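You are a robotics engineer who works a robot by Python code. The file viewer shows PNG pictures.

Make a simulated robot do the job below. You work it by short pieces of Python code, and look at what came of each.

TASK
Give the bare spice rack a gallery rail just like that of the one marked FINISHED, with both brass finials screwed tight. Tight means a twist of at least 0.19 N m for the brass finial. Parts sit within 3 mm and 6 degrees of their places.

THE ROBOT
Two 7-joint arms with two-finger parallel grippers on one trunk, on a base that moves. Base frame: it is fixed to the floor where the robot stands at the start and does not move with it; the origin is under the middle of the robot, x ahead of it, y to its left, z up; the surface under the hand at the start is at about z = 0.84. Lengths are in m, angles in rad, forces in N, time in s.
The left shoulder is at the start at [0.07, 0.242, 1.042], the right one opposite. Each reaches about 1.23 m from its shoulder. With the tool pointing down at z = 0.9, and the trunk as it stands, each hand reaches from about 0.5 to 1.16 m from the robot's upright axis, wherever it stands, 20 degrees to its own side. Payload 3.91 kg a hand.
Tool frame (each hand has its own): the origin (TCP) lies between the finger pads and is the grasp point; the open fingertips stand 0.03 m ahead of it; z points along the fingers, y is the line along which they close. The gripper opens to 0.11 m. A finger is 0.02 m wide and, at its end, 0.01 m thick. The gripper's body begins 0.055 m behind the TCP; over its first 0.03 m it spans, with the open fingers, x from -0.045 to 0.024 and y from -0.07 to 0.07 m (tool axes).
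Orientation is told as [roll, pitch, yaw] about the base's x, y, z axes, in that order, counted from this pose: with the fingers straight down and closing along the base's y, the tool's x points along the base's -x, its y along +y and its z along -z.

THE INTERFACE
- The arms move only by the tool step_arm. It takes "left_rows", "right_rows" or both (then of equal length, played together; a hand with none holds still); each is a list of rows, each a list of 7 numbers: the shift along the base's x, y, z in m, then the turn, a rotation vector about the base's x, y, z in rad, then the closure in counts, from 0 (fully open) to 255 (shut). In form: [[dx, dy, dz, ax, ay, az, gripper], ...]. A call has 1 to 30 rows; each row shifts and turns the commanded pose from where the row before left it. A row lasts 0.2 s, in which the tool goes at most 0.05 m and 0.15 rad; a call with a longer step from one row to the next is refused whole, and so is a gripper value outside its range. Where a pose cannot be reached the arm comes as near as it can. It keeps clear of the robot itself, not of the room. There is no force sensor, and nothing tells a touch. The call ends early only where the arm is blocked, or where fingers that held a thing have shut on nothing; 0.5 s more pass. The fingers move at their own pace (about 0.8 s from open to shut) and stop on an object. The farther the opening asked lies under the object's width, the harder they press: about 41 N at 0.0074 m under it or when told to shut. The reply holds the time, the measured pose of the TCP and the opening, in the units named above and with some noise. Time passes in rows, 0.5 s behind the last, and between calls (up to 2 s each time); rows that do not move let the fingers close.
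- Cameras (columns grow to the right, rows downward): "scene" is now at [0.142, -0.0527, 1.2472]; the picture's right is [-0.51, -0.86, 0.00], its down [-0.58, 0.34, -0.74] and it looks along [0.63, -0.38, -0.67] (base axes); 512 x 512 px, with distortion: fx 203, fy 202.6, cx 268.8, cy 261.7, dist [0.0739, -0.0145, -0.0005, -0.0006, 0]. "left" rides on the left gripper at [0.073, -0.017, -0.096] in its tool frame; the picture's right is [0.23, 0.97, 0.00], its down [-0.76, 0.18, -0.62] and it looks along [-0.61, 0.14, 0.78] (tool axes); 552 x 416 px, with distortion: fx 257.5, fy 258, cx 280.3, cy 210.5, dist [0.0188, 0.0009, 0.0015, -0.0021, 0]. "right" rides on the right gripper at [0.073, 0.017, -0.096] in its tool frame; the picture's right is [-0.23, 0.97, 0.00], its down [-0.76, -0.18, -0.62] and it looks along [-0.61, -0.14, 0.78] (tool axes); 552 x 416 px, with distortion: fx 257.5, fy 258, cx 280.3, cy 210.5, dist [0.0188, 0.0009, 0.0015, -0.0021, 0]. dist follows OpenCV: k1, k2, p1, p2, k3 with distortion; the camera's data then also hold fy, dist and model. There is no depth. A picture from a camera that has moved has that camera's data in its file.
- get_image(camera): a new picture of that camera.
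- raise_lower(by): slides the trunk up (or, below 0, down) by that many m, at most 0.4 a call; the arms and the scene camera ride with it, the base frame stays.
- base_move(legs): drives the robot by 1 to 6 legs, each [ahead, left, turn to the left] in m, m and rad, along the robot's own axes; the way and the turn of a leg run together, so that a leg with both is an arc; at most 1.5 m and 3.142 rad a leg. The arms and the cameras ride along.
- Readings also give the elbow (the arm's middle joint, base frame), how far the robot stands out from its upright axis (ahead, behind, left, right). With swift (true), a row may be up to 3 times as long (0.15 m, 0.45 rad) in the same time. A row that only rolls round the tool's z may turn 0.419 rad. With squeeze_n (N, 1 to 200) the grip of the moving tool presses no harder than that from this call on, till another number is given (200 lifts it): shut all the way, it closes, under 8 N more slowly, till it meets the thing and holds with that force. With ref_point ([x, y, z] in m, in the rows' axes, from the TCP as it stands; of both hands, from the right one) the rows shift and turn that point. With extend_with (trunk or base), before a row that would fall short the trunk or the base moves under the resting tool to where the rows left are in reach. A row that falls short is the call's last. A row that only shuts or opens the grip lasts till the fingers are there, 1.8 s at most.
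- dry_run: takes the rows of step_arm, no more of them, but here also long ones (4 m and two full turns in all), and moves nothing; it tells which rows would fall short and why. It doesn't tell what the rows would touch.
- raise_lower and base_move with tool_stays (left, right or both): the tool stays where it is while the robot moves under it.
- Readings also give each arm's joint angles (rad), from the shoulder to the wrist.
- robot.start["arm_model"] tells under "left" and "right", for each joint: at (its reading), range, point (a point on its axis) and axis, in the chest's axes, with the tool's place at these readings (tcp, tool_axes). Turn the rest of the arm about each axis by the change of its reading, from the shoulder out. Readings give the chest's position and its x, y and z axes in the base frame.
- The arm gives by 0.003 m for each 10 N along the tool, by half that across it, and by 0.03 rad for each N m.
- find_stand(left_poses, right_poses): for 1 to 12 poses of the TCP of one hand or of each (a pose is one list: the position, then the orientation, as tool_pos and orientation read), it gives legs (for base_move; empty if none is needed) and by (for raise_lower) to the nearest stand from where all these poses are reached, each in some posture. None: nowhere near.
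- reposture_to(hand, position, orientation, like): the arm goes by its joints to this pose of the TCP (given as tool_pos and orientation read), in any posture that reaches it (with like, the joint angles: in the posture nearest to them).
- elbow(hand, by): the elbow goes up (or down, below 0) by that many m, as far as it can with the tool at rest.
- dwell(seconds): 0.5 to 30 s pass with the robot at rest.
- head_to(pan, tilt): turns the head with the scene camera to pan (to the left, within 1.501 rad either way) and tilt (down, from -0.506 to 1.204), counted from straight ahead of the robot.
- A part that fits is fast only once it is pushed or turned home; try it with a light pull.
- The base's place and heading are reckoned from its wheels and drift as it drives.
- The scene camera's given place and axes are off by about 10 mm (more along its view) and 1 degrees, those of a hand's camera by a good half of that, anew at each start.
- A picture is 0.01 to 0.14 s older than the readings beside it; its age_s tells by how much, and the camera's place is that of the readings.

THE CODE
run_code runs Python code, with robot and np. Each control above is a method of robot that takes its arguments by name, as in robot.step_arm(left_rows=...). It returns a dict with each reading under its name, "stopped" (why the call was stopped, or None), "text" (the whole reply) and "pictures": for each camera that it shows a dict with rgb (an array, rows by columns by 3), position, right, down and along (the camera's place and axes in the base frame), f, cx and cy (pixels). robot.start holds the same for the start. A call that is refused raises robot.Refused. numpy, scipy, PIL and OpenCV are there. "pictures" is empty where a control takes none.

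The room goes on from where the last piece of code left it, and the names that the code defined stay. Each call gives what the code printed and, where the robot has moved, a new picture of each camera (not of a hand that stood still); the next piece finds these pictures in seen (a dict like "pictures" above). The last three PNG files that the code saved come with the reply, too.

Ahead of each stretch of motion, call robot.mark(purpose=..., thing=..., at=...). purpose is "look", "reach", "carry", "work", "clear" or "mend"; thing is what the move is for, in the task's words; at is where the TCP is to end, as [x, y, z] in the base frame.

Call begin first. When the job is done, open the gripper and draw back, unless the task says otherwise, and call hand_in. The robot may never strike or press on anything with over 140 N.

Request:
begin()

```text
The code runs in /workdir/runs/start0.
time_s: 0.0
left_tool_pos: [0.7479, 0.0341, 1.158]
left_orientation: [0.0, 0.003, 0.0]
left_width: 0.1099
left_joint angles: [1.726, 0.461, -1.178, 1.641, 1.752, -2.012, 1.248]
left_elbow: [0.5623, 0.4521, 1.1337]
right_tool_pos: [0.5338, -0.4814, 1.1369]
right_orientation: [0.001, 0.001, 0.0]
right_width: 0.1099
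right_joint angles: [2.04, 1.396, -1.456, 2.091, -1.194, 2.016, -2.356]
right_elbow: [0.185, -0.7676, 1.1081]
trunk travel left (down, up): [-0.487, 0.453]
robot x, y, heading: [0.0015, -0.0013, 0.001]
stands out: [0.806, 0.27, 0.541, 0.857]
chest position: [0.0091, -0.0031, 1.0419]
chest axes: [[1.0, 0.0, -0.0084], [0.0, 1.0, 0.0031], [0.0084, -0.0031, 1.0]]
head pan, tilt: [-0.541, 0.73]
at 0 s; pictures: scene, right, left
```

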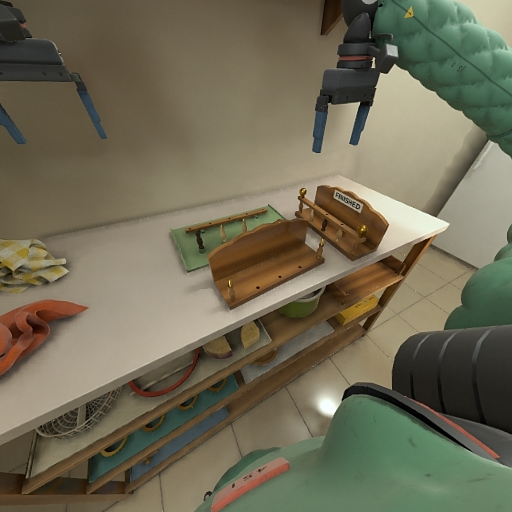

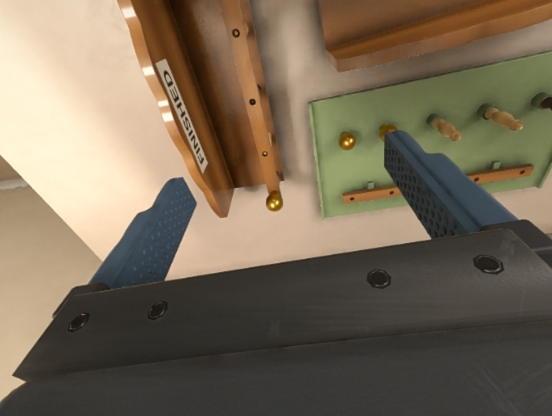

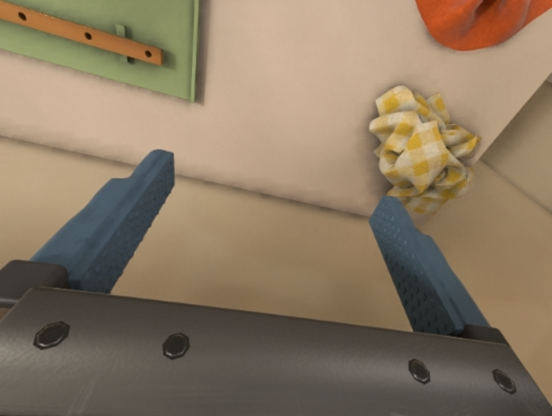

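```python
import cv2, json
from PIL import Image
print(robot.start.keys())
for k,v in robot.start.items():
    if k not in('pictures','text'): print(k,v)
P=robot.start['pictures']
for k,p in P.items():
    print(k,{a:b for a,b in p.items() if a!='rgb'})
def crop(p,box,s,name):
    im=p['rgb'] if isinstance(p,dict) else p
    x0,y0,x1,y1=box
    c=cv2.resize(np.ascontiguousarray(im[y0:y1,x0:x1]),None,fx=s,fy=s,interpolation=cv2.INTER_CUBIC)
    Image.fromarray(c).save(name)
crop(P['scene'],(160,160,400,320),5,'a.png')
crop(P['right'],(100,0,552,240),3,'b.png')
print([m for m in dir(robot) if not m.startswith('_')])
```

```text
dict_keys(['stopped', 'text', 'time_s', 'left_tool_pos', 'left_orientation', 'left_width', 'left_joint angles', 'left_elbow', 'right_tool_pos', 'right_orientation', 'right_width', 'right_joint angles', 'right_elbow', 'trunk travel left (down, up)', 'robot x, y, heading', 'stands out', 'chest position', 'chest axes', 'head pan, tilt', 'pictures', 'arm_model'])
stopped None
time_s 0.0
left_tool_pos [0.7479, 0.0341, 1.158]
left_orientation [0.0, 0.003, 0.0]
left_width 0.1099
left_joint angles [1.726, 0.461, -1.178, 1.641, 1.752, -2.012, 1.248]
left_elbow [0.5623, 0.4521, 1.1337]
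right_tool_pos [0.5338, -0.4814, 1.1369]
right_orientation [0.001, 0.001, 0.0]
right_width 0.1099
right_joint angles [2.04, 1.396, -1.456, 2.091, -1.194, 2.016, -2.356]
right_elbow [0.185, -0.7676, 1.1081]
trunk travel left (down, up) [-0.487, 0.453]
robot x, y, heading [0.0015, -0.0013, 0.001]
stands out [0.806, 0.27, 0.541, 0.857]
chest position [0.0091, -0.0031, 1.0419]
chest axes [[1.0, 0.0, -0.0084], [0.0, 1.0, 0.0031], [0.0084, -0.0031, 1.0]]
head pan, tilt [-0.541, 0.73]
arm_model {'left': {'at': [1.72665, 0.46042, -1.1788, 1.64078, 1.75249, -2.01167, 1.24808], 'range': [[-1.15192, 2.96706], [-0.40143, 2.56563], [-2.56563, 2.56563], [0.03491, 2.51327], [-2.86234, 2.86234], [-2.00713, 2.00713], [-3.00197, 3.00197]], 'point': [[0.0613, 0.1591, 0.0008], [0.0613, 0.2457, 0.0005], [0.2047, 0.3179, 0.024], [0.5519, 0.4556, 0.0956], [0.6303, 0.3332, 0.1716], [0.7253, 0.0428, 0.3194], [0.7262, 0.0425, 0.2645]], 'axis': [[0.0, -1.0, 0.0031], [-0.1635, 0.0031, 0.9865], [-0.8838, -0.4448, -0.1451], [0.3186, -0.345, -0.8829], [-0.28, 0.8556, -0.4354], [-0.9483, -0.3172, -0.0135], [-0.0158, 0.0048, 0.9999]], 'slides': [False, False, False, False, False, False, False], 'tcp': [0.7284, 0.0419, 0.1295], 'tool_axes': [[-0.9999, 0.0, -0.0158], [0.0001, 1.0, -0.0048], [0.0158, -0.0048, -0.9999]]}, 'right': {'at': [2.04046, 1.39539, -1.45613, 2.09056, -1.19346, 2.01603, -2.35672], 'range': [[-1.15192, 2.96706], [-0.40143, 2.56563], [-2.56563, 2.56563], [0.03491, 2.51327], [-2.86234, 2.86234], [-2.00713, 2.00713], [-3.00197, 3.00197]], 'point': [[0.0613, -0.1526, 0.0017], [0.0613, -0.2393, 0.002], [0.0864, -0.399, 0.0155], [0.1753, -0.7651, 0.0675], [0.2962, -0.6913, 0.1502], [0.5104, -0.4738, 0.2985], [0.5113, -0.4741, 0.2435]], 'axis': [[0.0, -1.0, 0.0031], [0.46, -0.0028, -0.8879],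 [0.1549, -0.9844, 0.0833], [-0.5571, -0.0174, 0.8303], [0.6312, 0.6408, 0.437], [-0.7069, 0.7071, -0.0158], [0.0162, -0.0061, -0.9999]], 'slides': [False, False, False, False, False, False, False], 'tcp': [0.5135, -0.4749, 0.1085], 'tool_axes': [[-0.9999, -0.0004, -0.0162], [-0.0003, 1.0, -0.0061], [0.0162, -0.0061, -0.9999]]}}
scene {'position': array([ 0.142 , -0.0527,  1.2472]), 'right': array([-0.5145, -0.8575,  0.0017]), 'down': array([-0.5772,  0.3449, -0.7402]), 'along': array([ 0.6341, -0.3818, -0.6724]), 'f': 203.0, 'cx': 268.8, 'cy': 261.7, 'fy': 202.6, 'dist': array([ 0.0739, -0.0145, -0.0005, -0.0006,  0.    ]), 'model': 'radial', 'age_s': 0.067}
right {'position': array([ 0.4609, -0.465 ,  1.232 ]), 'right': array([ 2.262e-01,  9.740e-01, -4.000e-04]), 'down': array([ 0.7623, -0.1767,  0.6225]), 'along': array([ 0.6064, -0.1411, -0.7825]), 'f': 257.5, 'cx': 280.3, 'cy': 210.5, 'fy': 258.0, 'dist': array([ 0.0188,  0.0009,  0.0015, -0.0021,  0.    ]), 'model': 'radial', 'age_s': 0.082}
left {'position': array([0.6747, 0.0164, 1.2546]), 'right': array([-2.276e-01,  9.738e-01,  8.000e-04]), 'down': array([0.7615, 0.1774, 0.6235]), 'along': array([ 0.6069,  0.1424, -0.7819]), 'f': 257.5, 'cx': 280.3, 'cy': 210.5, 'fy': 258.0, 'dist': array([ 0.0188,  0.0009,  0.0015, -0.0021,  0.    ]), 'model': 'radial', 'age_s': 0.092}
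['Refused', 'start']
at 0 s; pictures: a.png, b.png
```

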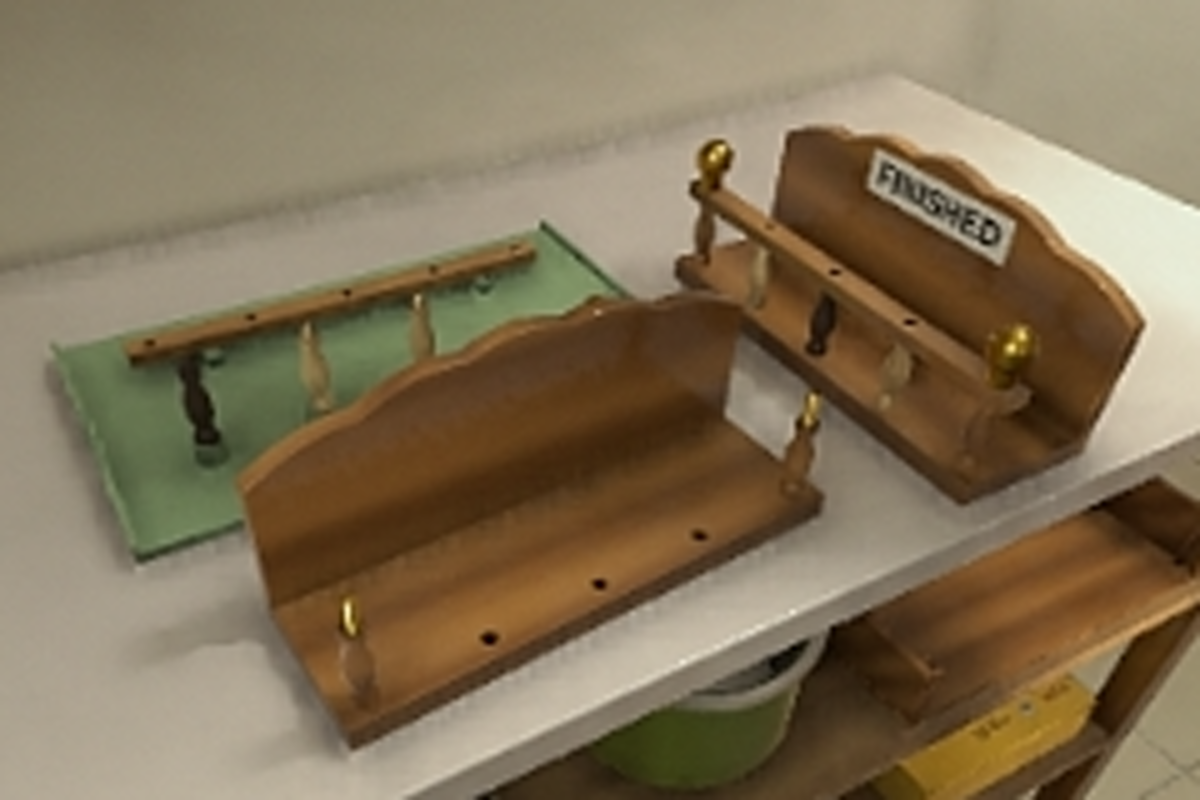

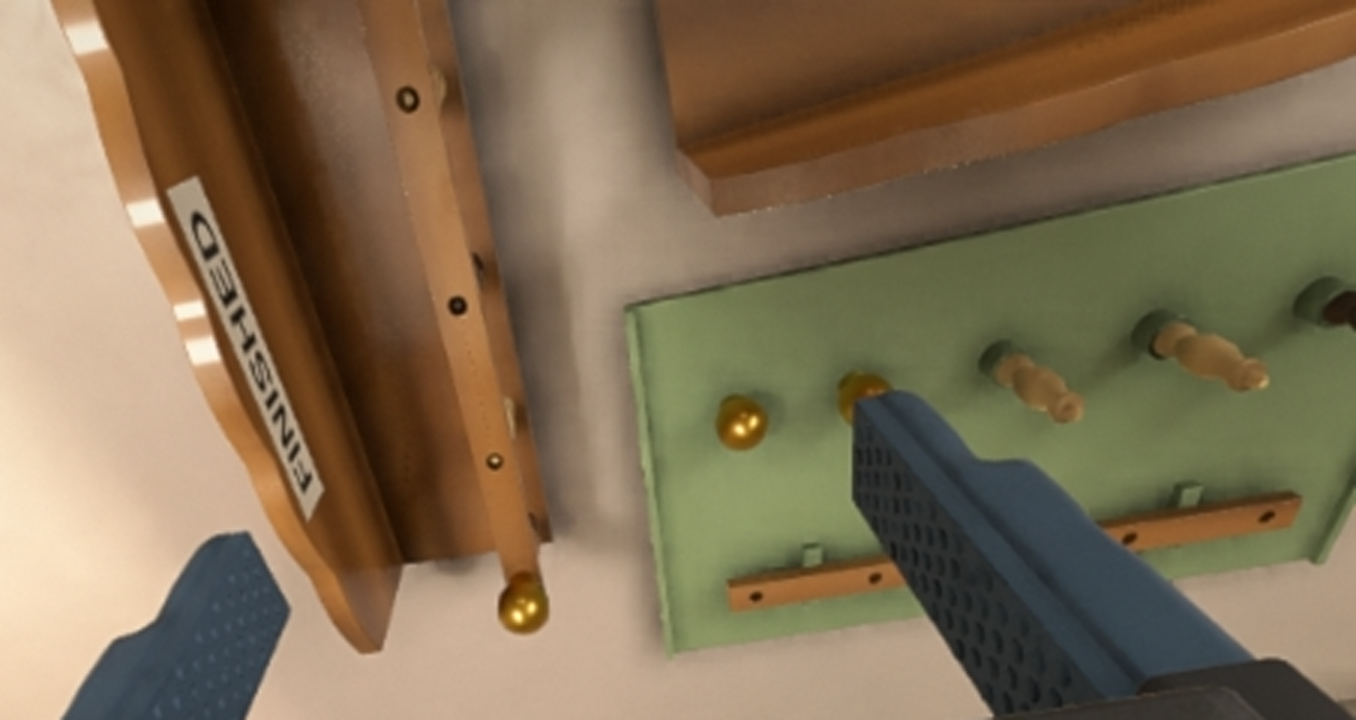

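```python
from scipy.spatial.transform import Rotation as Rot
np.set_printoptions(precision=4,suppress=True,linewidth=160)
def K(p): return np.array([[p['f'],0,p['cx']],[0,p['fy'],p['cy']],[0,0,1.]])
def Rc(p):
    M=np.stack([p['right'],p['down'],p['along']],1); u,s,vt=np.linalg.svd(M); return u@vt
def ray(p,uv):
    n=cv2.undistortPoints(np.array(uv,float).reshape(1,1,2),K(p),np.array(p['dist'])).ravel()
    d=Rc(p)@np.array([n[0],n[1],1]); return np.array(p['position']),d/np.linalg.norm(d)
def onz(p,uv,z):
    o,d=ray(p,uv); return o+d*(z-o[2])/d[2]
def proj(p,X):
    X=np.atleast_2d(np.array(X,float)); c=(X-p['position'])@Rc(p)
    uv,_=cv2.projectPoints(c,np.zeros(3),np.zeros(3),K(p),np.array(p['dist'])); return uv.reshape(-1,2).squeeze()
def tri(obs):
    A=np.zeros((3,3));b=np.zeros(3)
    for p,uv in obs:
        o,d=ray(p,uv);M=np.eye(3)-np.outer(d,d);A+=M;b+=M@o
    X=np.linalg.solve(A,b)
    return X,[np.round(proj(p,X)-uv,1) for p,uv in obs]
def avg(cam,n=8):
    ps=[]
    for i in range(n):
        r=robot.get_image(camera=cam); ps.append(r['pictures'][cam])
    p=dict(ps[-1]); p['rgb']=np.clip(np.mean([q['rgb'].astype(float) for q in ps],0)+.5,0,255).astype(np.uint8)
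    for k in('position','right','down','along'): p[k]=np.mean([q[k] for q in ps],0)
    p['sd']=np.std([q['position'] for q in ps],0)
    p['r']={k:v for k,v in r.items() if k!='pictures'}
    return p
S0=avg('scene');R0=avg('right');L0=avg('left')
print(S0['r'],S0['sd'],R0['sd'])
crop(S0,(285,175,395,270),10,'a.png')
crop(S0,(165,195,335,315),8,'b.png')
crop(R0,(320,70,552,220),6,'c.png')
```

```text
{'stopped': None, 'text': 'taken', 'taken': ''} [0. 0. 0.] [0. 0. 0.]
at 0 s; pictures: a.png, b.png, c.png
```

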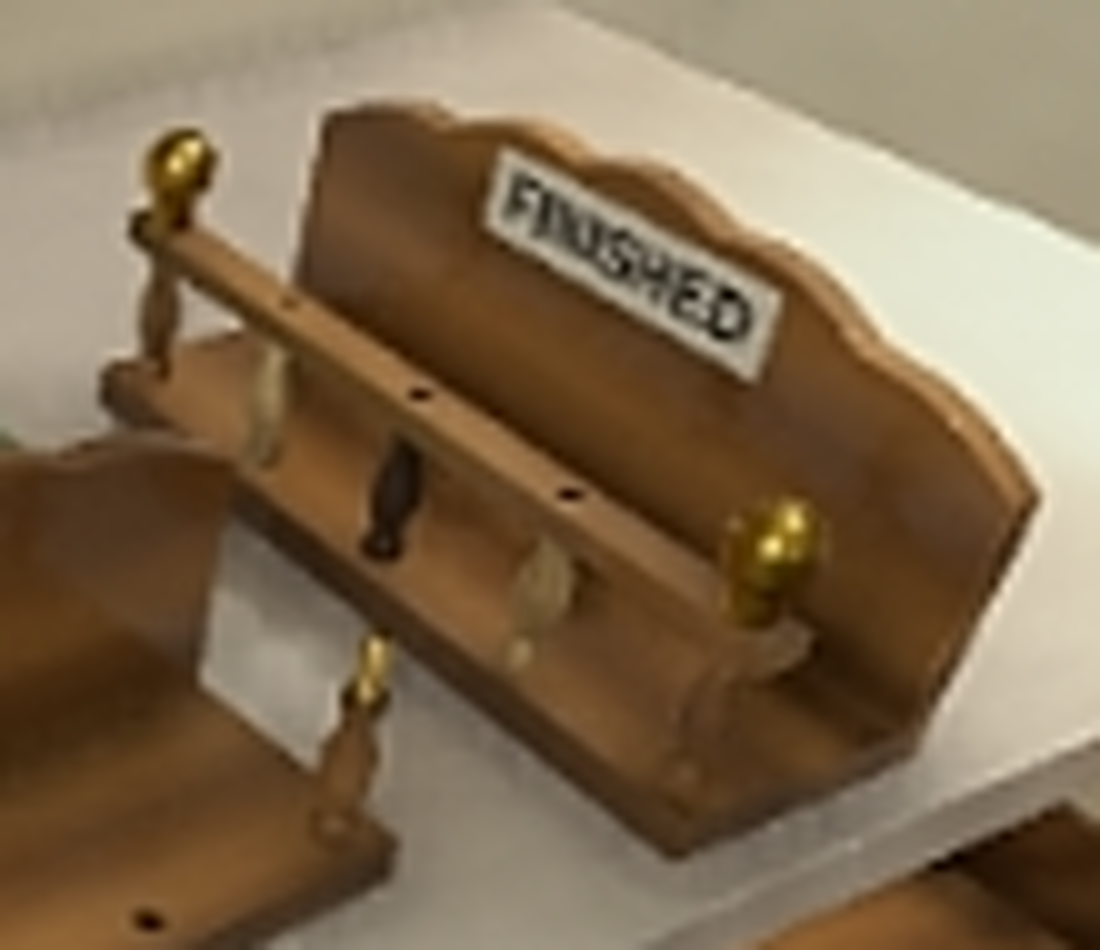

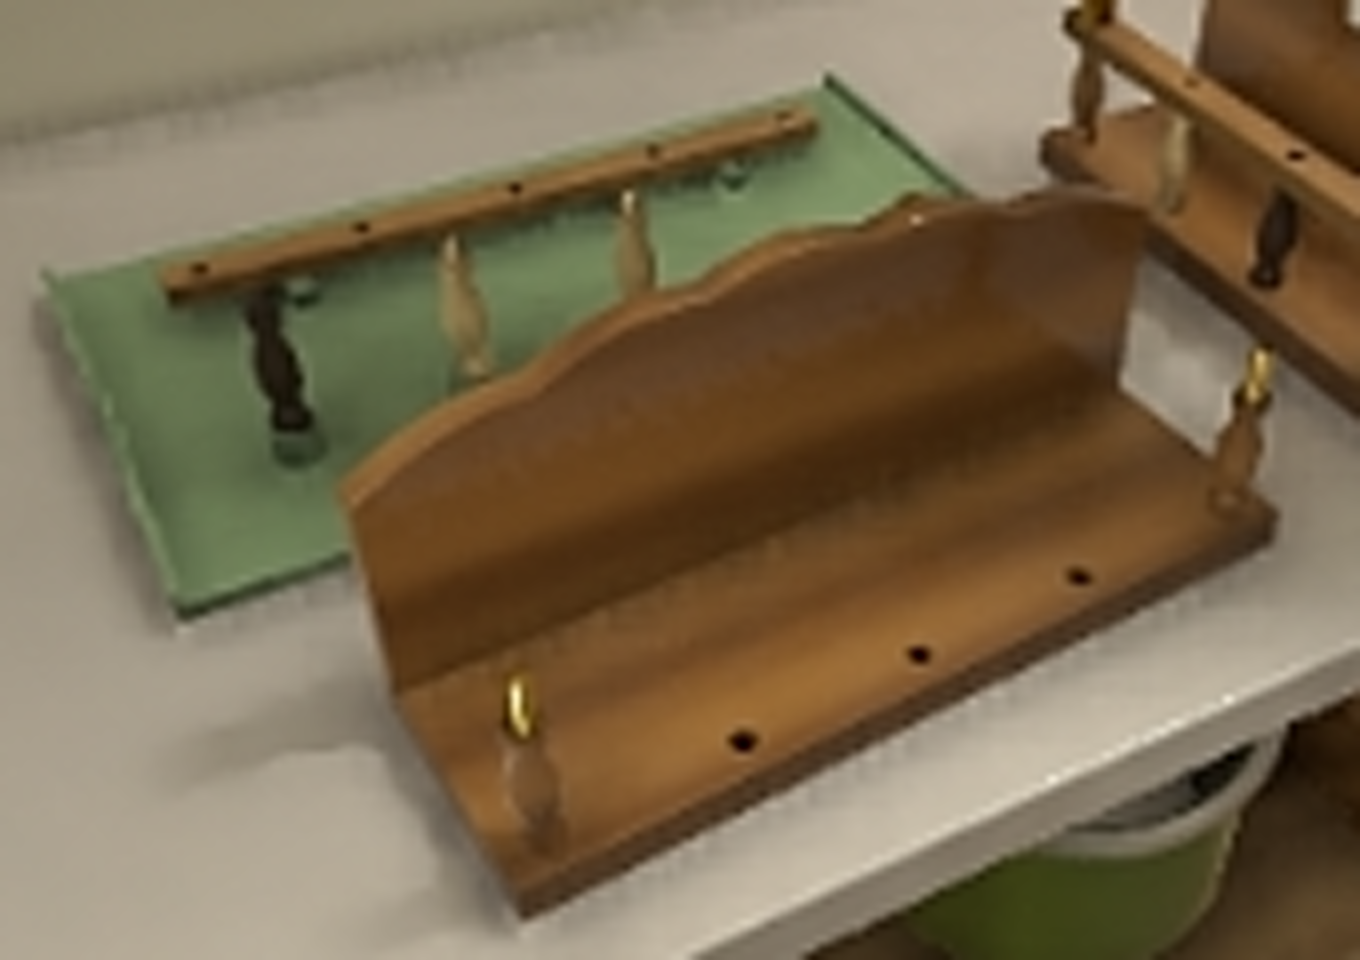

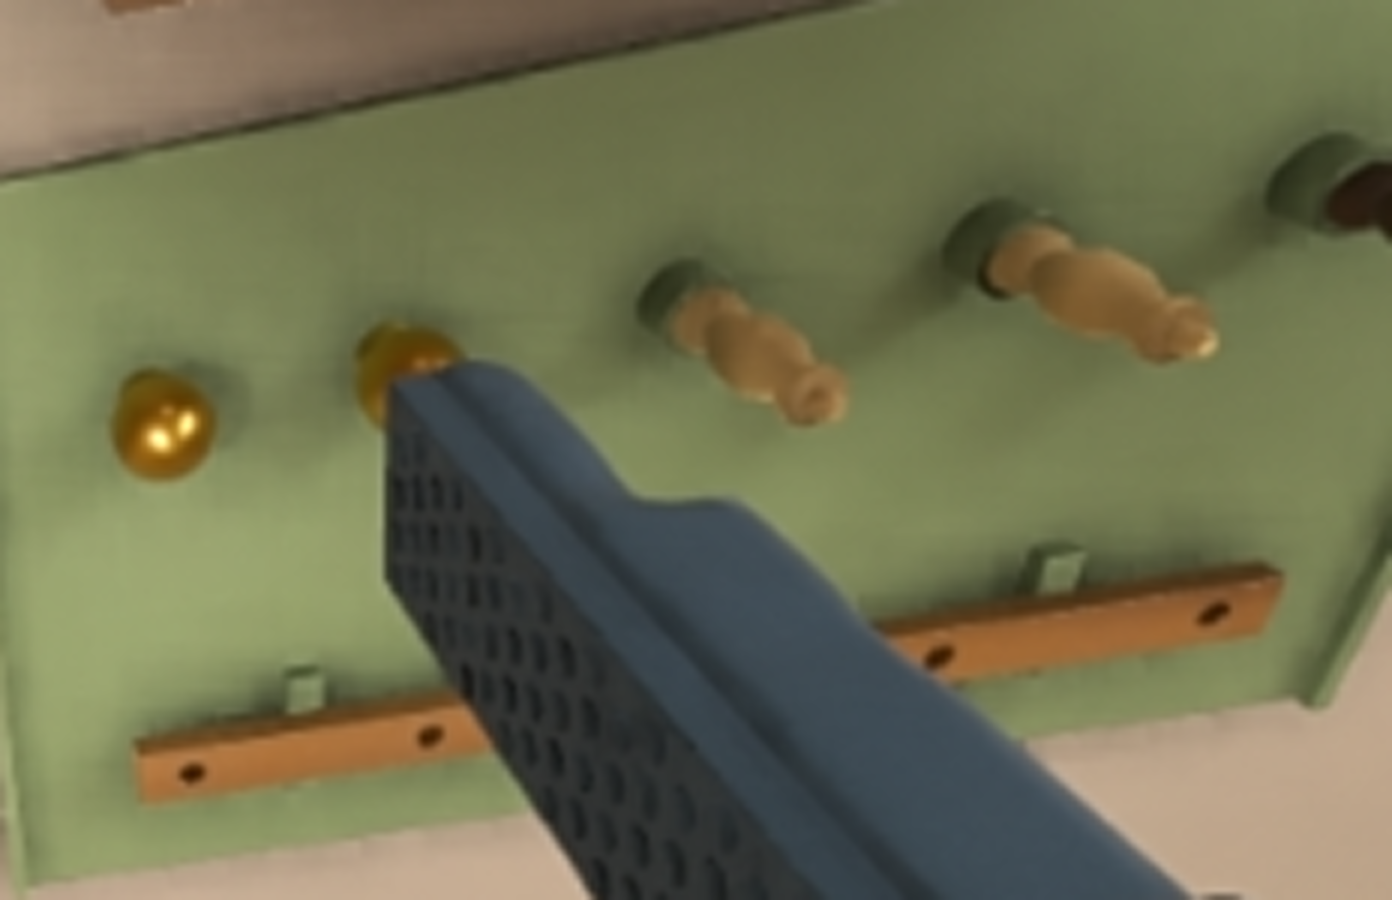

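```python
def un(box,s): return lambda X,Y: np.array([box[0]+(X+.5)/s-.5,box[1]+(Y+.5)/s-.5])
ua=un((285,175),10);ub=un((165,195),8);uc=un((320,70),6)
print('rail h right',tri([(S0,ub(783,116)),(R0,uc(192,773))]))
print('rail h2',tri([(S0,ub(653,151)),(R0,uc(430,736))]))
print('rail h4',tri([(S0,ub(362,227)),(R0,uc(939,656)),(L0,(88,36))]))
print('rail h5',tri([(S0,ub(199,269)),(R0,uc(1214,612)),(L0,(148.5,53.5))]))
print('rail h5 RL',tri([(R0,uc(1214,612)),(L0,(148.5,53.5))]))
print('sp1 top',tri([(S0,ub(628,193)),(R0,uc(825,400))]))
print('sp2 top',tri([(S0,ub(450,238)),(R0,uc(1198,340))]))
print('finished finial',tri([(S0,ua(180,163)),(R0,(274.3,201.8))]))
print('tray corner',tri([(S0,ub(828,78)),(R0,uc(22,890))]))
for n,uv in dict(h1=(743,741),h2=(919,655),h3=(1079,577),postL=(545,840),postR=(1228,503),cFL=(522,885),cFR=(1277,512),cBL=(394,697),cBR=(1120,388)).items():
    print(n,onz(S0,ub(*uv),0.856))
print(onz(S0,ub(526,920),0.84),onz(S0,ub(1272,540),0.84))
print('backboard top R',tri([(S0,ub(1150,210)),(R0,(336.3,59.6))]))
for n,uv in dict(f1=(163,428),f2=(410,378)).items(): print(n,onz(R0,uc(*uv),0.865))
crop(L0,(0,0,220,120),6,'a.png')
```

```text
rail h right (array([ 0.7513, -0.3989,  0.872 ]), [array([1.8, 1.6]), array([3.4, 3.8])])
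rail h2 (array([ 0.7543, -0.3318,  0.8707]), [array([1.8, 1.7]), array([3.5, 3.8])])
rail h4 (array([ 0.7583, -0.1986,  0.872 ]), [array([2.5, 1.2]), array([3.8, 4.6]), array([ 3.7, -0.6])])
rail h5 (array([ 0.7603, -0.1308,  0.8711]), [array([2.7, 1.4]), array([4.2, 4.5]), array([ 3. , -0.6])])
rail h5 RL (array([ 0.7594, -0.1347,  0.8651]), [array([-1.2,  2.5]), array([ 1.5, -3. ])])
sp1 top (array([ 0.6446, -0.2716,  0.9219]), [array([2.3, 2.1]), array([5.5, 5.1])])
sp2 top (array([ 0.6478, -0.2013,  0.9223]), [array([2.3, 2.2]), array([6., 5.])])
finished finial (array([ 0.6734, -0.5174,  0.946 ]), [array([1.9, 1.1]), array([4. , 3.8])])
tray corner (array([ 0.7979, -0.452 ,  0.8572]), [array([1.8, 1.5]), array([3.3, 3.7])])
h1 [ 0.4437 -0.2012  0.856 ]
h2 [ 0.4465 -0.2691  0.856 ]
h3 [ 0.4494 -0.3375  0.856 ]
postL [ 0.4402 -0.1328  0.856 ]
postR [ 0.4529 -0.408   0.856 ]
cFL [ 0.4289 -0.1208  0.856 ]
cFR [ 0.4401 -0.4198  0.856 ]
cBL [ 0.5177 -0.1142  0.856 ]
cBR [ 0.5283 -0.4179  0.856 ]
[ 0.4285 -0.1197  0.84  ] [ 0.4413 -0.4225  0.84  ]
backboard top R (array([ 0.5191, -0.4173,  0.9393]), [array([1.7, 0.7]), array([3.7, 3.8])])
f1 [ 0.6382 -0.404   0.865 ]
f2 [ 0.6389 -0.3444  0.865 ]
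at 0 s; pictures: a.png
```

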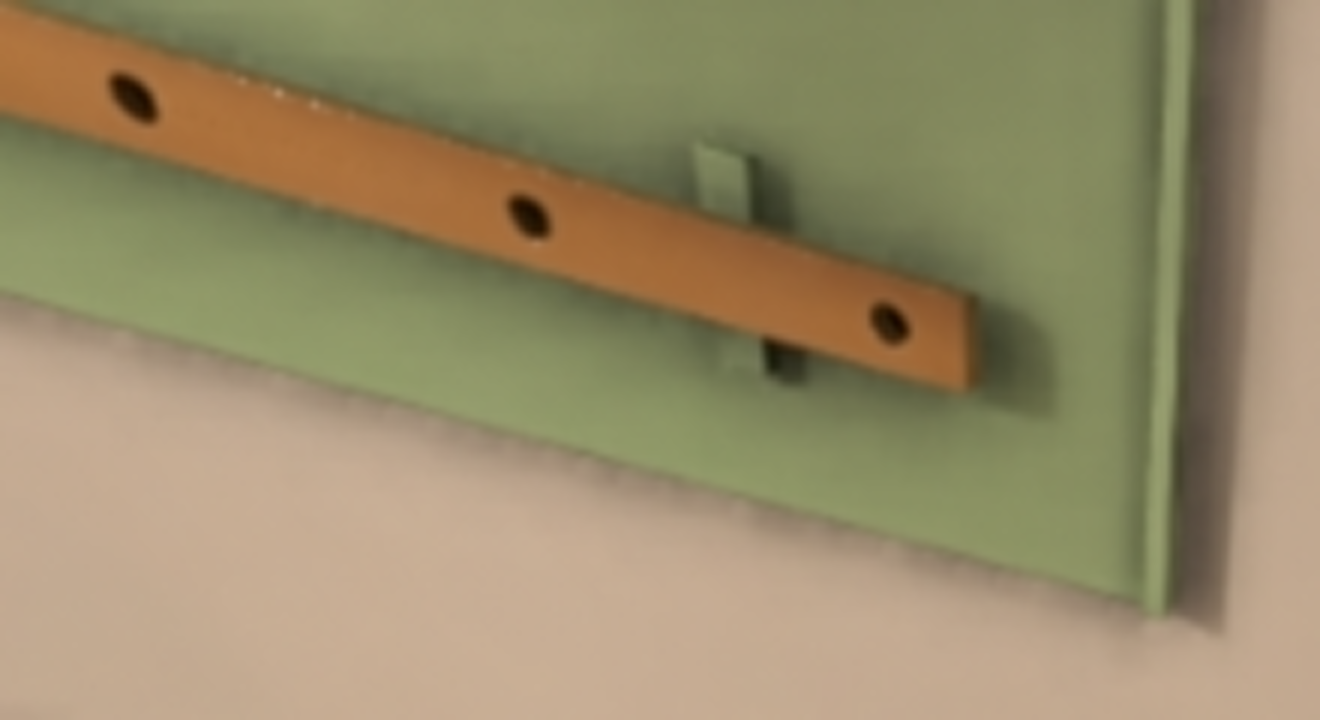

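```python
poses=[[0.44,-0.133,0.95,0,0,0],[0.444,-0.2,0.9,0,0,0],[0.45,-0.337,0.9,0,0,0],[0.453,-0.408,0.95,0,0,0],[0.645,-0.13,0.9,0,0,0],[0.755,-0.265,0.89,0,0,1.57],[0.446,-0.27,0.94,0,0,1.57],[0.44,-0.133,1.05,0,0,0],[0.444,-0.2,1.05,0,0,0]]
print(robot.find_stand(right_poses=poses)['text'])
p0=np.array(robot.start['right_tool_pos'])
for q in poses:
    print(q,robot.dry_run(right_rows=[list(np.array(q[:3])-p0)+[0,0,q[5],0]])['text'])
```

```text
legs: []
by: -0.1
[0.44, -0.133, 0.95, 0, 0, 0] every row is in reach
[0.444, -0.2, 0.9, 0, 0, 0] right hand would fall short: row 1 (row 1: joint 4 at its end (1 is at the shoulder); short by 0.054 m and 0.0 rad; the last pose is in reach with the trunk moved by -0.1 m; with extend_with the robot looks for a place from which the rows are in reach)
[0.45, -0.337, 0.9, 0, 0, 0] every row is in reach
[0.453, -0.408, 0.95, 0, 0, 0] every row is in reach
[0.645, -0.13, 0.9, 0, 0, 0] every row is in reach
[0.755, -0.265, 0.89, 0, 0, 1.57] right hand would fall short: row 1 (row 1: joint 6, 7 at its end (1 is at the shoulder); short by 0.192 m and 0.768 rad; another posture of the arm reaches the last pose; with extend_with the robot looks for a place from which the rows are in reach)
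[0.446, -0.27, 0.94, 0, 0, 1.57] right hand would fall short: row 1 (row 1: joint 6, 7 at its end (1 is at the shoulder); short by 0.091 m and 0.506 rad; the last pose is in reach with the trunk moved by -0.05 m; with extend_with the robot looks for a place from which the rows are in reach)
[0.44, -0.133, 1.05, 0, 0, 0] every row is in reach
[0.444, -0.2, 1.05, 0, 0, 0] every row is in reach
at 0 s; pictures: scene
```

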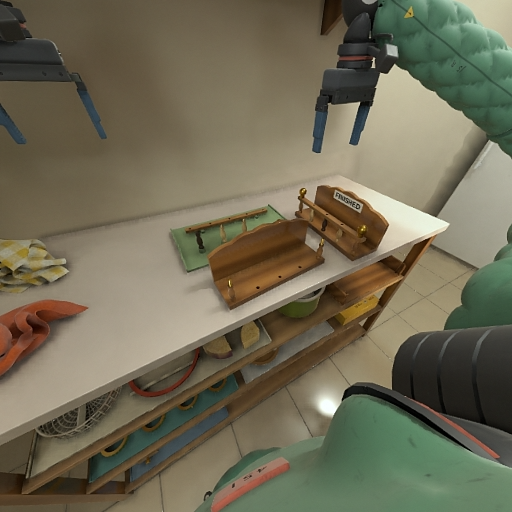

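```python
from scipy.optimize import least_squares
AM=robot.start['arm_model']; CP=np.array(robot.start['chest position']); CA=np.array(robot.start['chest axes']).T
R00=np.diag([-1.,1,-1])
def Rtool(o): return Rot.from_euler('xyz',o).as_matrix()@R00
def fk(h,q):
    m=AM[h];R=np.eye(3);t=np.zeros(3);pts=[]
    for i in range(7):
        a=np.array(m['axis'][i]);a/=np.linalg.norm(a);p=np.array(m['point'][i])
        pts.append(CP+CA@(R@p+t))
        Ri=Rot.from_rotvec(a*(q[i]-m['at'][i])).as_matrix()
        t=R@(p-Ri@p)+t;R=R@Ri
    return CP+CA@(R@np.array(m['tcp'])+t)+[.01,-.0035,-.007],CA@R@np.array(m['tool_axes']).T,pts
def ik(h,pos,yaw,ez=1.08,off=(0,0,0)):
    m=AM[h];q0=np.array(m['at']);q0[6]+=yaw*(1 if h=='left' else -1)
    def f(q):
        p,R,pts=fk(h,q)
        return np.r_[(p+off-pos)*10,Rot.from_matrix(R@Rtool([0,0,yaw]).T).as_rotvec(),(pts[3][2]-ez)*.3]
    s=least_squares(f,q0);return s.x,fk(h,s.x)[2][3]+off
for h,off in(('left',(0,0,0)),('right',(0,0,0)),('right',(-.12,.04,0))):
    print(h,off)
    for q in poses+[[0.638,-0.404,0.88,0,0,0]]:
        s,e=ik(h,np.array(q[:3]),-q[5],off=np.array(off));print(q,s.round(2),e.round(2))
print('table edge',[onz(S0,uv,0.84) for uv in[(0,431),(250,322),(449,224),(339,175),(30,238)]])
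```

```text
left (0, 0, 0)
[0.44, -0.133, 0.95, 0, 0, 0] [ 1.63  0.24 -1.39  2.23  1.74 -1.69  2.  ] [0.6  0.34 1.08]
[0.444, -0.2, 0.9, 0, 0, 0] [ 1.64  0.12 -1.51  2.12  1.66 -1.6   2.01] [0.61 0.27 1.08]
[0.45, -0.337, 0.9, 0, 0, 0] [ 1.64 -0.12 -1.51  1.85  1.65 -1.6   1.97] [0.6  0.14 1.08]
[0.453, -0.408, 0.95, 0, 0, 0] [ 1.63 -0.25 -1.42  1.67  1.64 -1.7   1.93] [0.58 0.07 1.08]
[0.645, -0.13, 0.9, 0, 0, 0] [ 1.64  0.31 -1.54  1.87  1.65 -1.6   1.57] [0.6  0.37 1.08]
[0.755, -0.265, 0.89, 0, 0, 1.57] [ 1.64  0.03 -1.58  1.4   1.64 -1.58 -0.2 ] [0.61 0.22 1.08]
[0.446, -0.27, 0.94, 0, 0, 1.57] [ 1.63 -0.01 -1.43  1.98  1.68 -1.68  0.43] [0.61 0.2  1.08]
[0.44, -0.133, 1.05, 0, 0, 0] [ 1.61  0.18 -1.16  2.16  1.85 -1.89  2.03] [0.61 0.31 1.08]
[0.444, -0.2, 1.05, 0, 0, 0] [ 1.61  0.06 -1.18  2.05  1.8  -1.9   2.03] [0.61 0.24 1.08]
[0.638, -0.404, 0.88, 0, 0, 0] [ 1.64 -0.2  -1.58  1.37  1.65 -1.56  1.57] [0.59 0.1  1.08]
right (0, 0, 0)
[0.44, -0.133, 0.95, 0, 0, 0] [ 1.65  0.85 -1.36  2.52 -1.32  1.69 -1.45] [ 0.45 -0.63  1.08]
[0.444, -0.2, 0.9, 0, 0, 0] [ 1.69  1.05 -1.54  2.56 -1.43  1.59 -1.63] [ 0.37 -0.69  1.08]
[0.45, -0.337, 0.9, 0, 0, 0] [ 1.93  1.4  -1.8   2.53 -1.43  1.59 -2.01] [ 0.19 -0.77  1.08]
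[0.453, -0.408, 0.95, 0, 0, 0] [ 2.69  1.51 -2.44  2.46 -1.34  1.69 -2.21] [ 0.12 -0.78  1.08]
[0.645, -0.13, 0.9, 0, 0, 0] [ 1.66  0.79 -1.57  2.11 -1.48  1.6  -1.82] [ 0.48 -0.6   1.08]
[0.755, -0.265, 0.89, 0, 0, 1.57] [ 1.68  0.92 -1.63  1.87 -1.5   1.58 -0.61] [ 0.43 -0.65  1.08]
[0.446, -0.27, 0.94, 0, 0, 1.57] [ 1.73  1.23 -1.47  2.55 -1.33  1.67 -0.24] [ 0.28 -0.74  1.08]
[0.44, -0.133, 1.05, 0, 0, 0] [ 1.62  0.78 -1.07  2.44 -1.12  1.88 -1.4 ] [ 0.48 -0.6   1.08]
[0.444, -0.2, 1.05, 0, 0, 0] [ 1.63  0.96 -1.07  2.46 -1.11  1.88 -1.56] [ 0.4  -0.67  1.08]
[0.638, -0.404, 0.88, 0, 0, 0] [ 1.79  1.26 -1.76  2.11 -1.5   1.56 -2.3 ] [ 0.27 -0.75  1.08]
right (-0.12, 0.04, 0)
[0.44, -0.133, 0.95, 0, 0, 0] [ 1.66  0.92 -1.43  2.3  -1.39  1.69 -1.75] [ 0.31 -0.61  1.08]
[0.444, -0.2, 0.9, 0, 0, 0] [ 1.7   1.07 -1.59  2.32 -1.46  1.6  -1.89] [ 0.24 -0.66  1.08]
[0.45, -0.337, 0.9, 0, 0, 0] [ 1.82  1.32 -1.73  2.27 -1.47  1.6  -2.2 ] [ 0.12 -0.72  1.08]
[0.453, -0.408, 0.95, 0, 0, 0] [ 1.92  1.41 -1.73  2.19 -1.41  1.69 -2.35] [ 0.07 -0.73  1.08]
[0.645, -0.13, 0.9, 0, 0, 0] [ 1.66  0.76 -1.59  1.84 -1.49  1.6  -2.06] [ 0.37 -0.55  1.08]
[0.755, -0.265, 0.89, 0, 0, 1.57] [ 1.67  0.81 -1.64  1.54 -1.5   1.58 -0.84] [ 0.35 -0.57  1.08]
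[0.446, -0.27, 0.94, 0, 0, 1.57] [ 1.73  1.2  -1.53  2.29 -1.41  1.67 -0.47] [ 0.18 -0.69  1.08]
[0.44, -0.133, 1.05, 0, 0, 0] [ 1.63  0.86 -1.18  2.23 -1.26  1.89 -1.72] [ 0.33 -0.59  1.08]
[0.444, -0.2, 1.05, 0, 0, 0] [ 1.64  1.   -1.19  2.23 -1.26  1.89 -1.85] [ 0.27 -0.64  1.08]
[0.638, -0.404, 0.88, 0, 0, 0] [ 1.73  1.13 -1.71  1.8  -1.5   1.56 -2.48] [ 0.21 -0.68  1.08]
table edge [array([0.4093, 0.2496, 0.84  ]), array([ 0.3753, -0.1445,  0.84  ]), array([ 0.3683, -0.9361,  0.84  ]), array([ 0.9324, -0.9733,  0.84  ]), array([1.0076, 0.3059, 0.84  ])]
at 0 s; pictures: none, as the robot has not moved
```

```python
robot.mark(purpose="reach",thing="light spindle",at=[0.414,-0.431,1.137])
r=robot.base_move(legs=[[-0.12,0.05,0]]);print(r['text'])
S1=avg('scene');R1=avg('right');L1=avg('left')
for p in (R1,r['pictures']['right']):print({a:b for a,b in p.items() if a not in('rgb','r')})
crop(R1,(0,0,552,300),3,'a.png')
```

```text
time_s: 1.9
left_tool_pos: [0.6266, 0.0854, 1.1573]
left_orientation: [0.0, 0.003, 0.0]
left_width: 0.1099
left_joint angles: [1.726, 0.459, -1.18, 1.639, 1.752, -2.012, 1.248]
left_elbow: [0.4404, 0.5023, 1.133]
right_tool_pos: [0.4113, -0.4322, 1.1369]
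right_orientation: [0.003, 0.003, 0.0]
right_width: 0.1099
right_joint angles: [2.039, 1.396, -1.456, 2.089, -1.194, 2.016, -2.358]
right_elbow: [0.0623, -0.7178, 1.1036]
trunk travel left (down, up): [-0.487, 0.453]
robot x, y, heading: [-0.1213, 0.0482, 0.001]
stands out: [0.807, 0.27, 0.541, 0.857]
chest position: [-0.1124, 0.0476, 1.0412]
chest axes: [[1.0, -0.0002, -0.0084], [0.0002, 1.0, 0.003], [0.0084, -0.003, 1.0]]
head pan, tilt: [-0.541, 0.73]
Traceback (most recent call last):
  File "code6", line 5, in <module>
    for p in (R1,r['pictures']['right']):print({a:b for a,b in p.items() if a not in('rgb','r')})
                 ~~~~~~~~~~~~~^^^^^^^^^
KeyError: 'right'
at 2 s; pictures: scene, right, left
```

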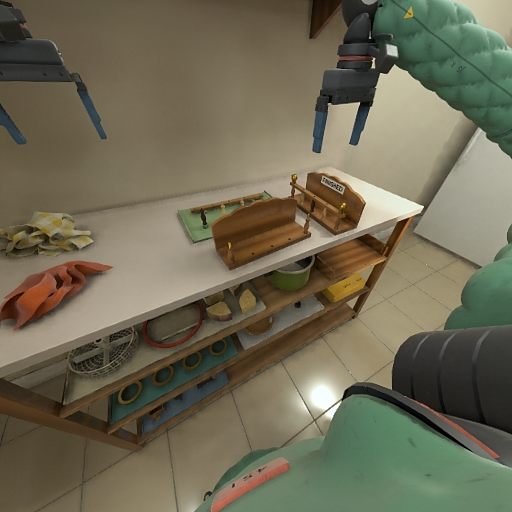

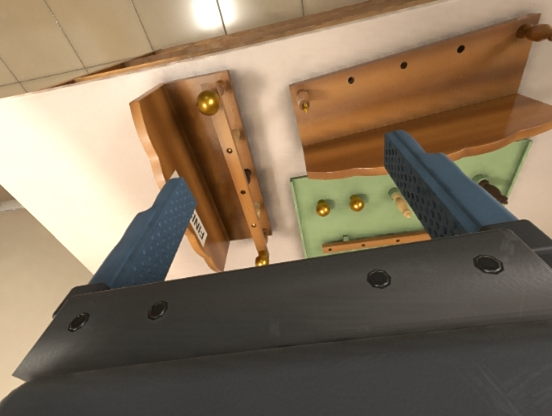

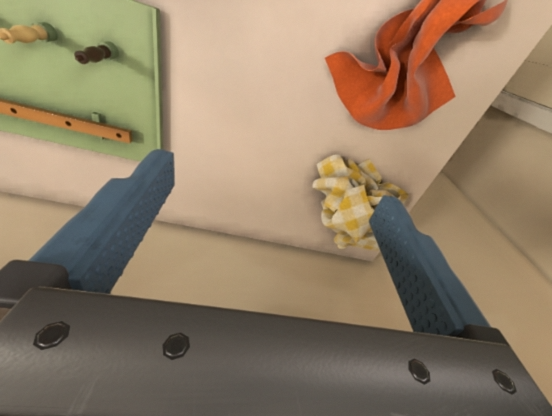

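```python
for p in (R1,seen['right']):print({a:b for a,b in p.items() if a not in('rgb','r')})
crop(R1,(280,5,552,175),5,'a.png')
crop(R1,(170,65,380,275),6,'b.png')
crop(L1,(0,0,180,170),7,'c.png')
d=robot.dry_run(right_rows=[[0]*7]);print(d.keys())
```

```text
{'position': array([ 0.3388, -0.4148,  1.2328]), 'right': array([0.2257, 0.9742, 0.0004]), 'down': array([ 0.764 , -0.1772,  0.6204]), 'along': array([ 0.6044, -0.1397, -0.7843]), 'f': 257.5, 'cx': 280.3, 'cy': 210.5, 'fy': 258.0, 'dist': array([ 0.0188,  0.0009,  0.0015, -0.0021,  0.    ]), 'model': 'radial', 'age_s': 0.066, 'sd': array([0., 0., 0.])}
{'position': array([ 0.3388, -0.4148,  1.2328]), 'right': array([0.2257, 0.9742, 0.0004]), 'down': array([ 0.764 , -0.1772,  0.6204]), 'along': array([ 0.6044, -0.1397, -0.7843]), 'f': 257.5, 'cx': 280.3, 'cy': 210.5, 'fy': 258.0, 'dist': array([ 0.0188,  0.0009,  0.0015, -0.0021,  0.    ]), 'model': 'radial', 'age_s': 0.066}
dict_keys(['stopped', 'text', 'every row is in reach', 'pictures'])
at 2 s; pictures: scene, a.png, b.png, c.png
```

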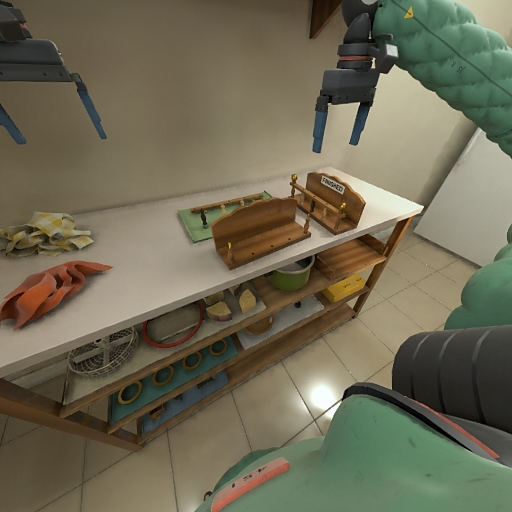

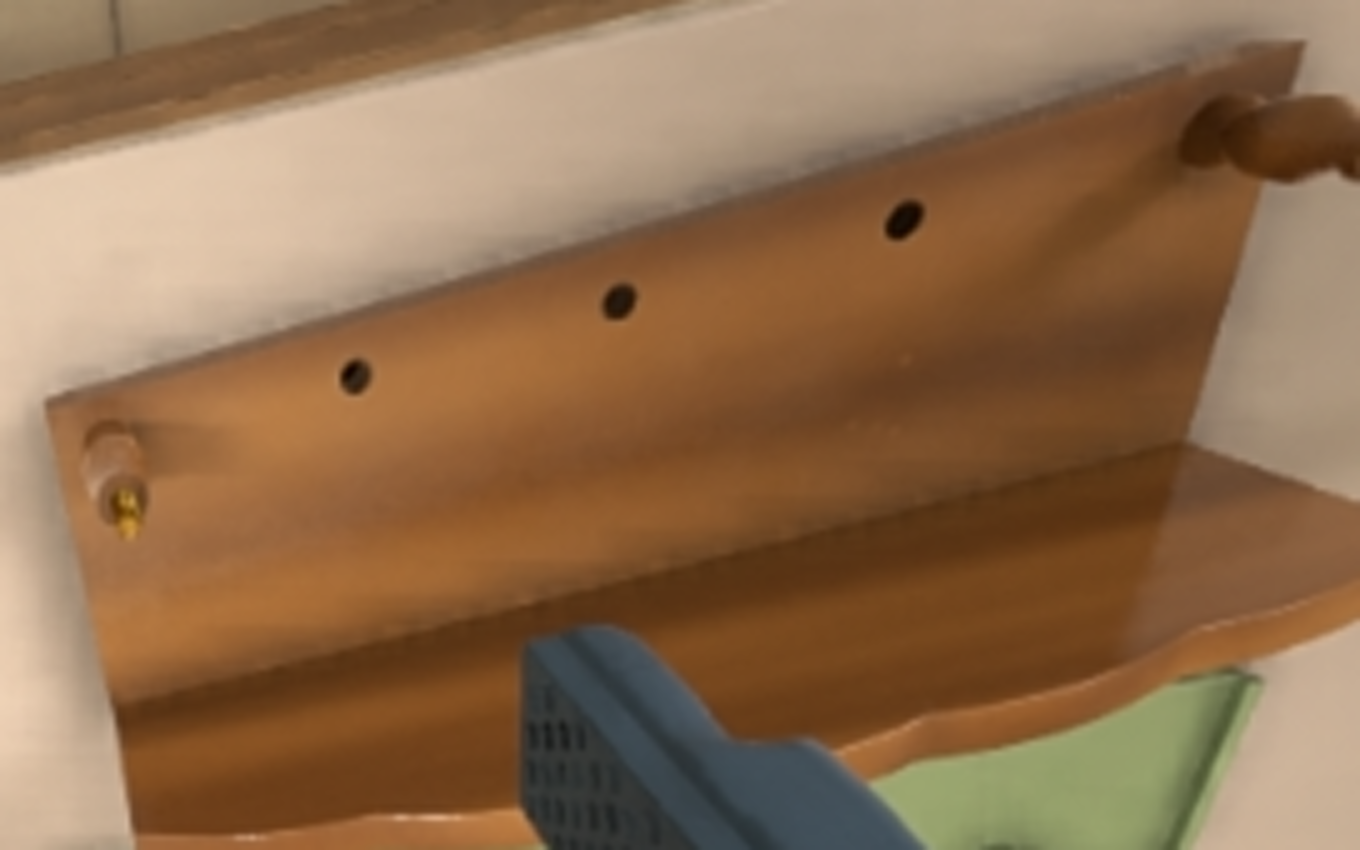

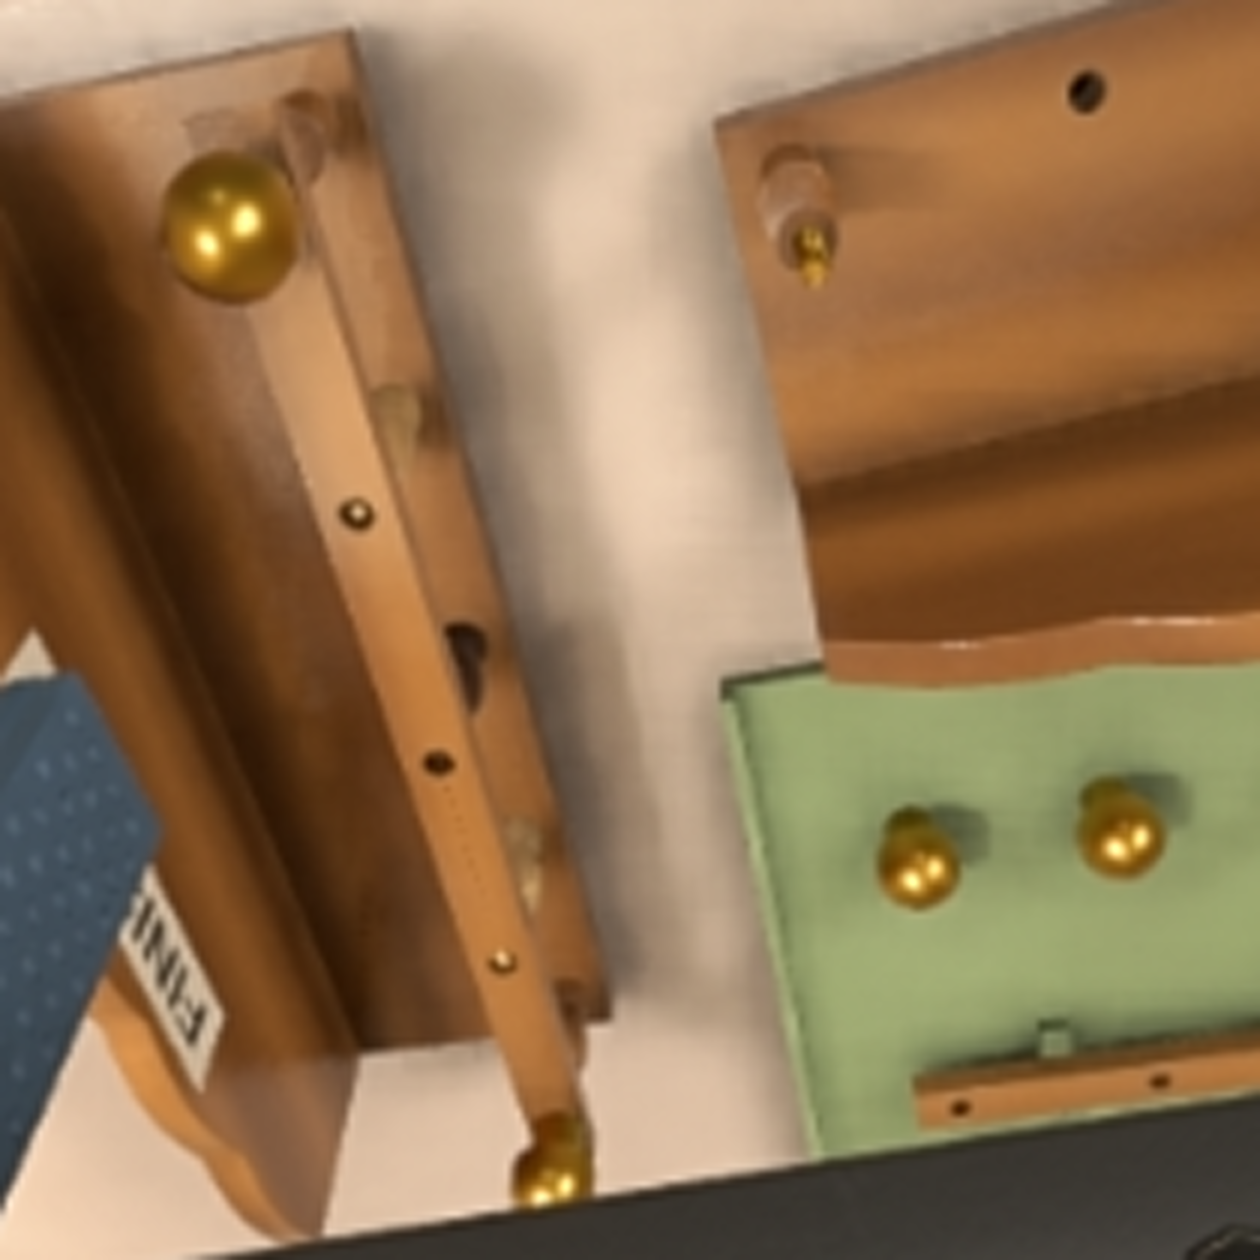

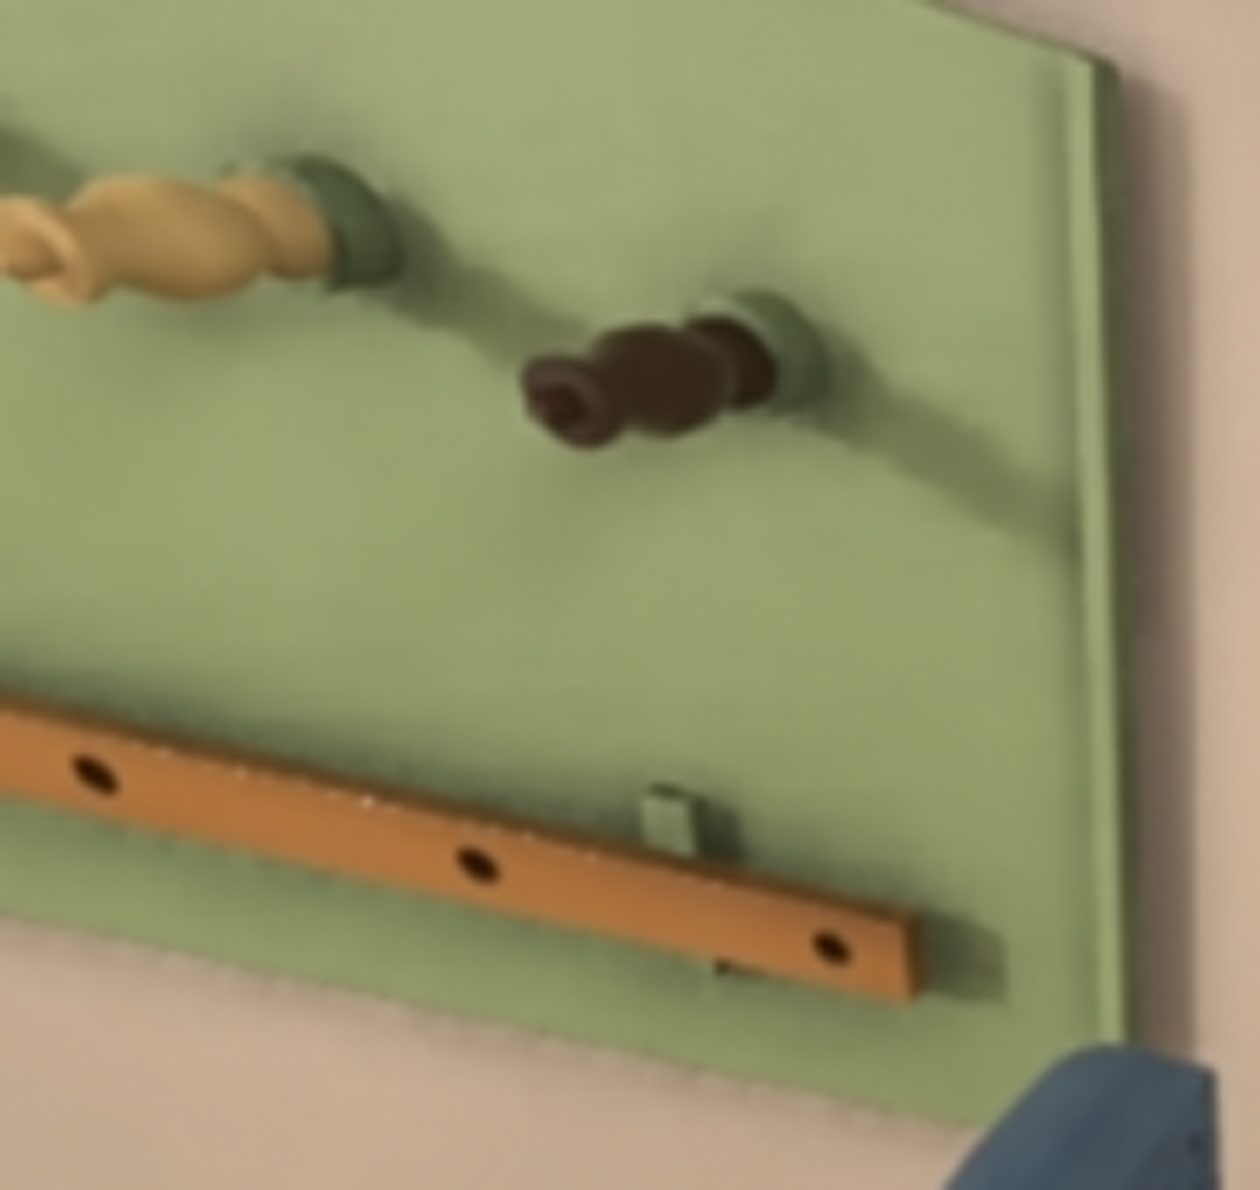

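```python
rt=np.array([-0.2266,0.974,0]);rt/=np.linalg.norm(rt)
al=np.array([-0.974*0.6245,-0.2266*0.6245,0.781]);al/=np.linalg.norm(al)
RN=np.stack([rt,np.cross(al,rt),al],1);TN=np.array([0.073,0.017,-0.0955])
tc=dict(R1);tc.update(position=TN,right=RN[:,0],down=RN[:,1],along=RN[:,2])
for y in(-.055,.055):
    for x in(.01,-.01):print(x,y,proj(tc,[x,y,.03]),proj(tc,[x,y,-.03]))
def enh(im,g=0.6): return (255*(im/255.)**g).astype(np.uint8)
crop(enh(R0['rgb']),(80,165,210,300),8,'a.png')
crop(enh(R0['rgb']),(375,120,525,250),8,'b.png')
for p in(R0,R1):
    Rt=Rc(p)@RN.T;print(Rot.from_matrix(Rt@R00).as_euler('xyz'),p['position']-Rt@TN)
```

```text
0.01 -0.055 [181.6437 179.2443] [134.4096 262.2852]
-0.01 -0.055 [196.6962 206.4679] [160.9327 292.0119]
0.01 0.055 [381.2132 137.2047] [437.8488 211.5468]
-0.01 0.055 [380.7537 170.9266] [430.1575 252.4068]
[0.0002 0.0025 0.0004] [ 0.5337 -0.482   1.1363]
[0.0016 0.0051 0.0009] [ 0.4113 -0.4316  1.1369]
at 2 s; pictures: a.png, b.png
```

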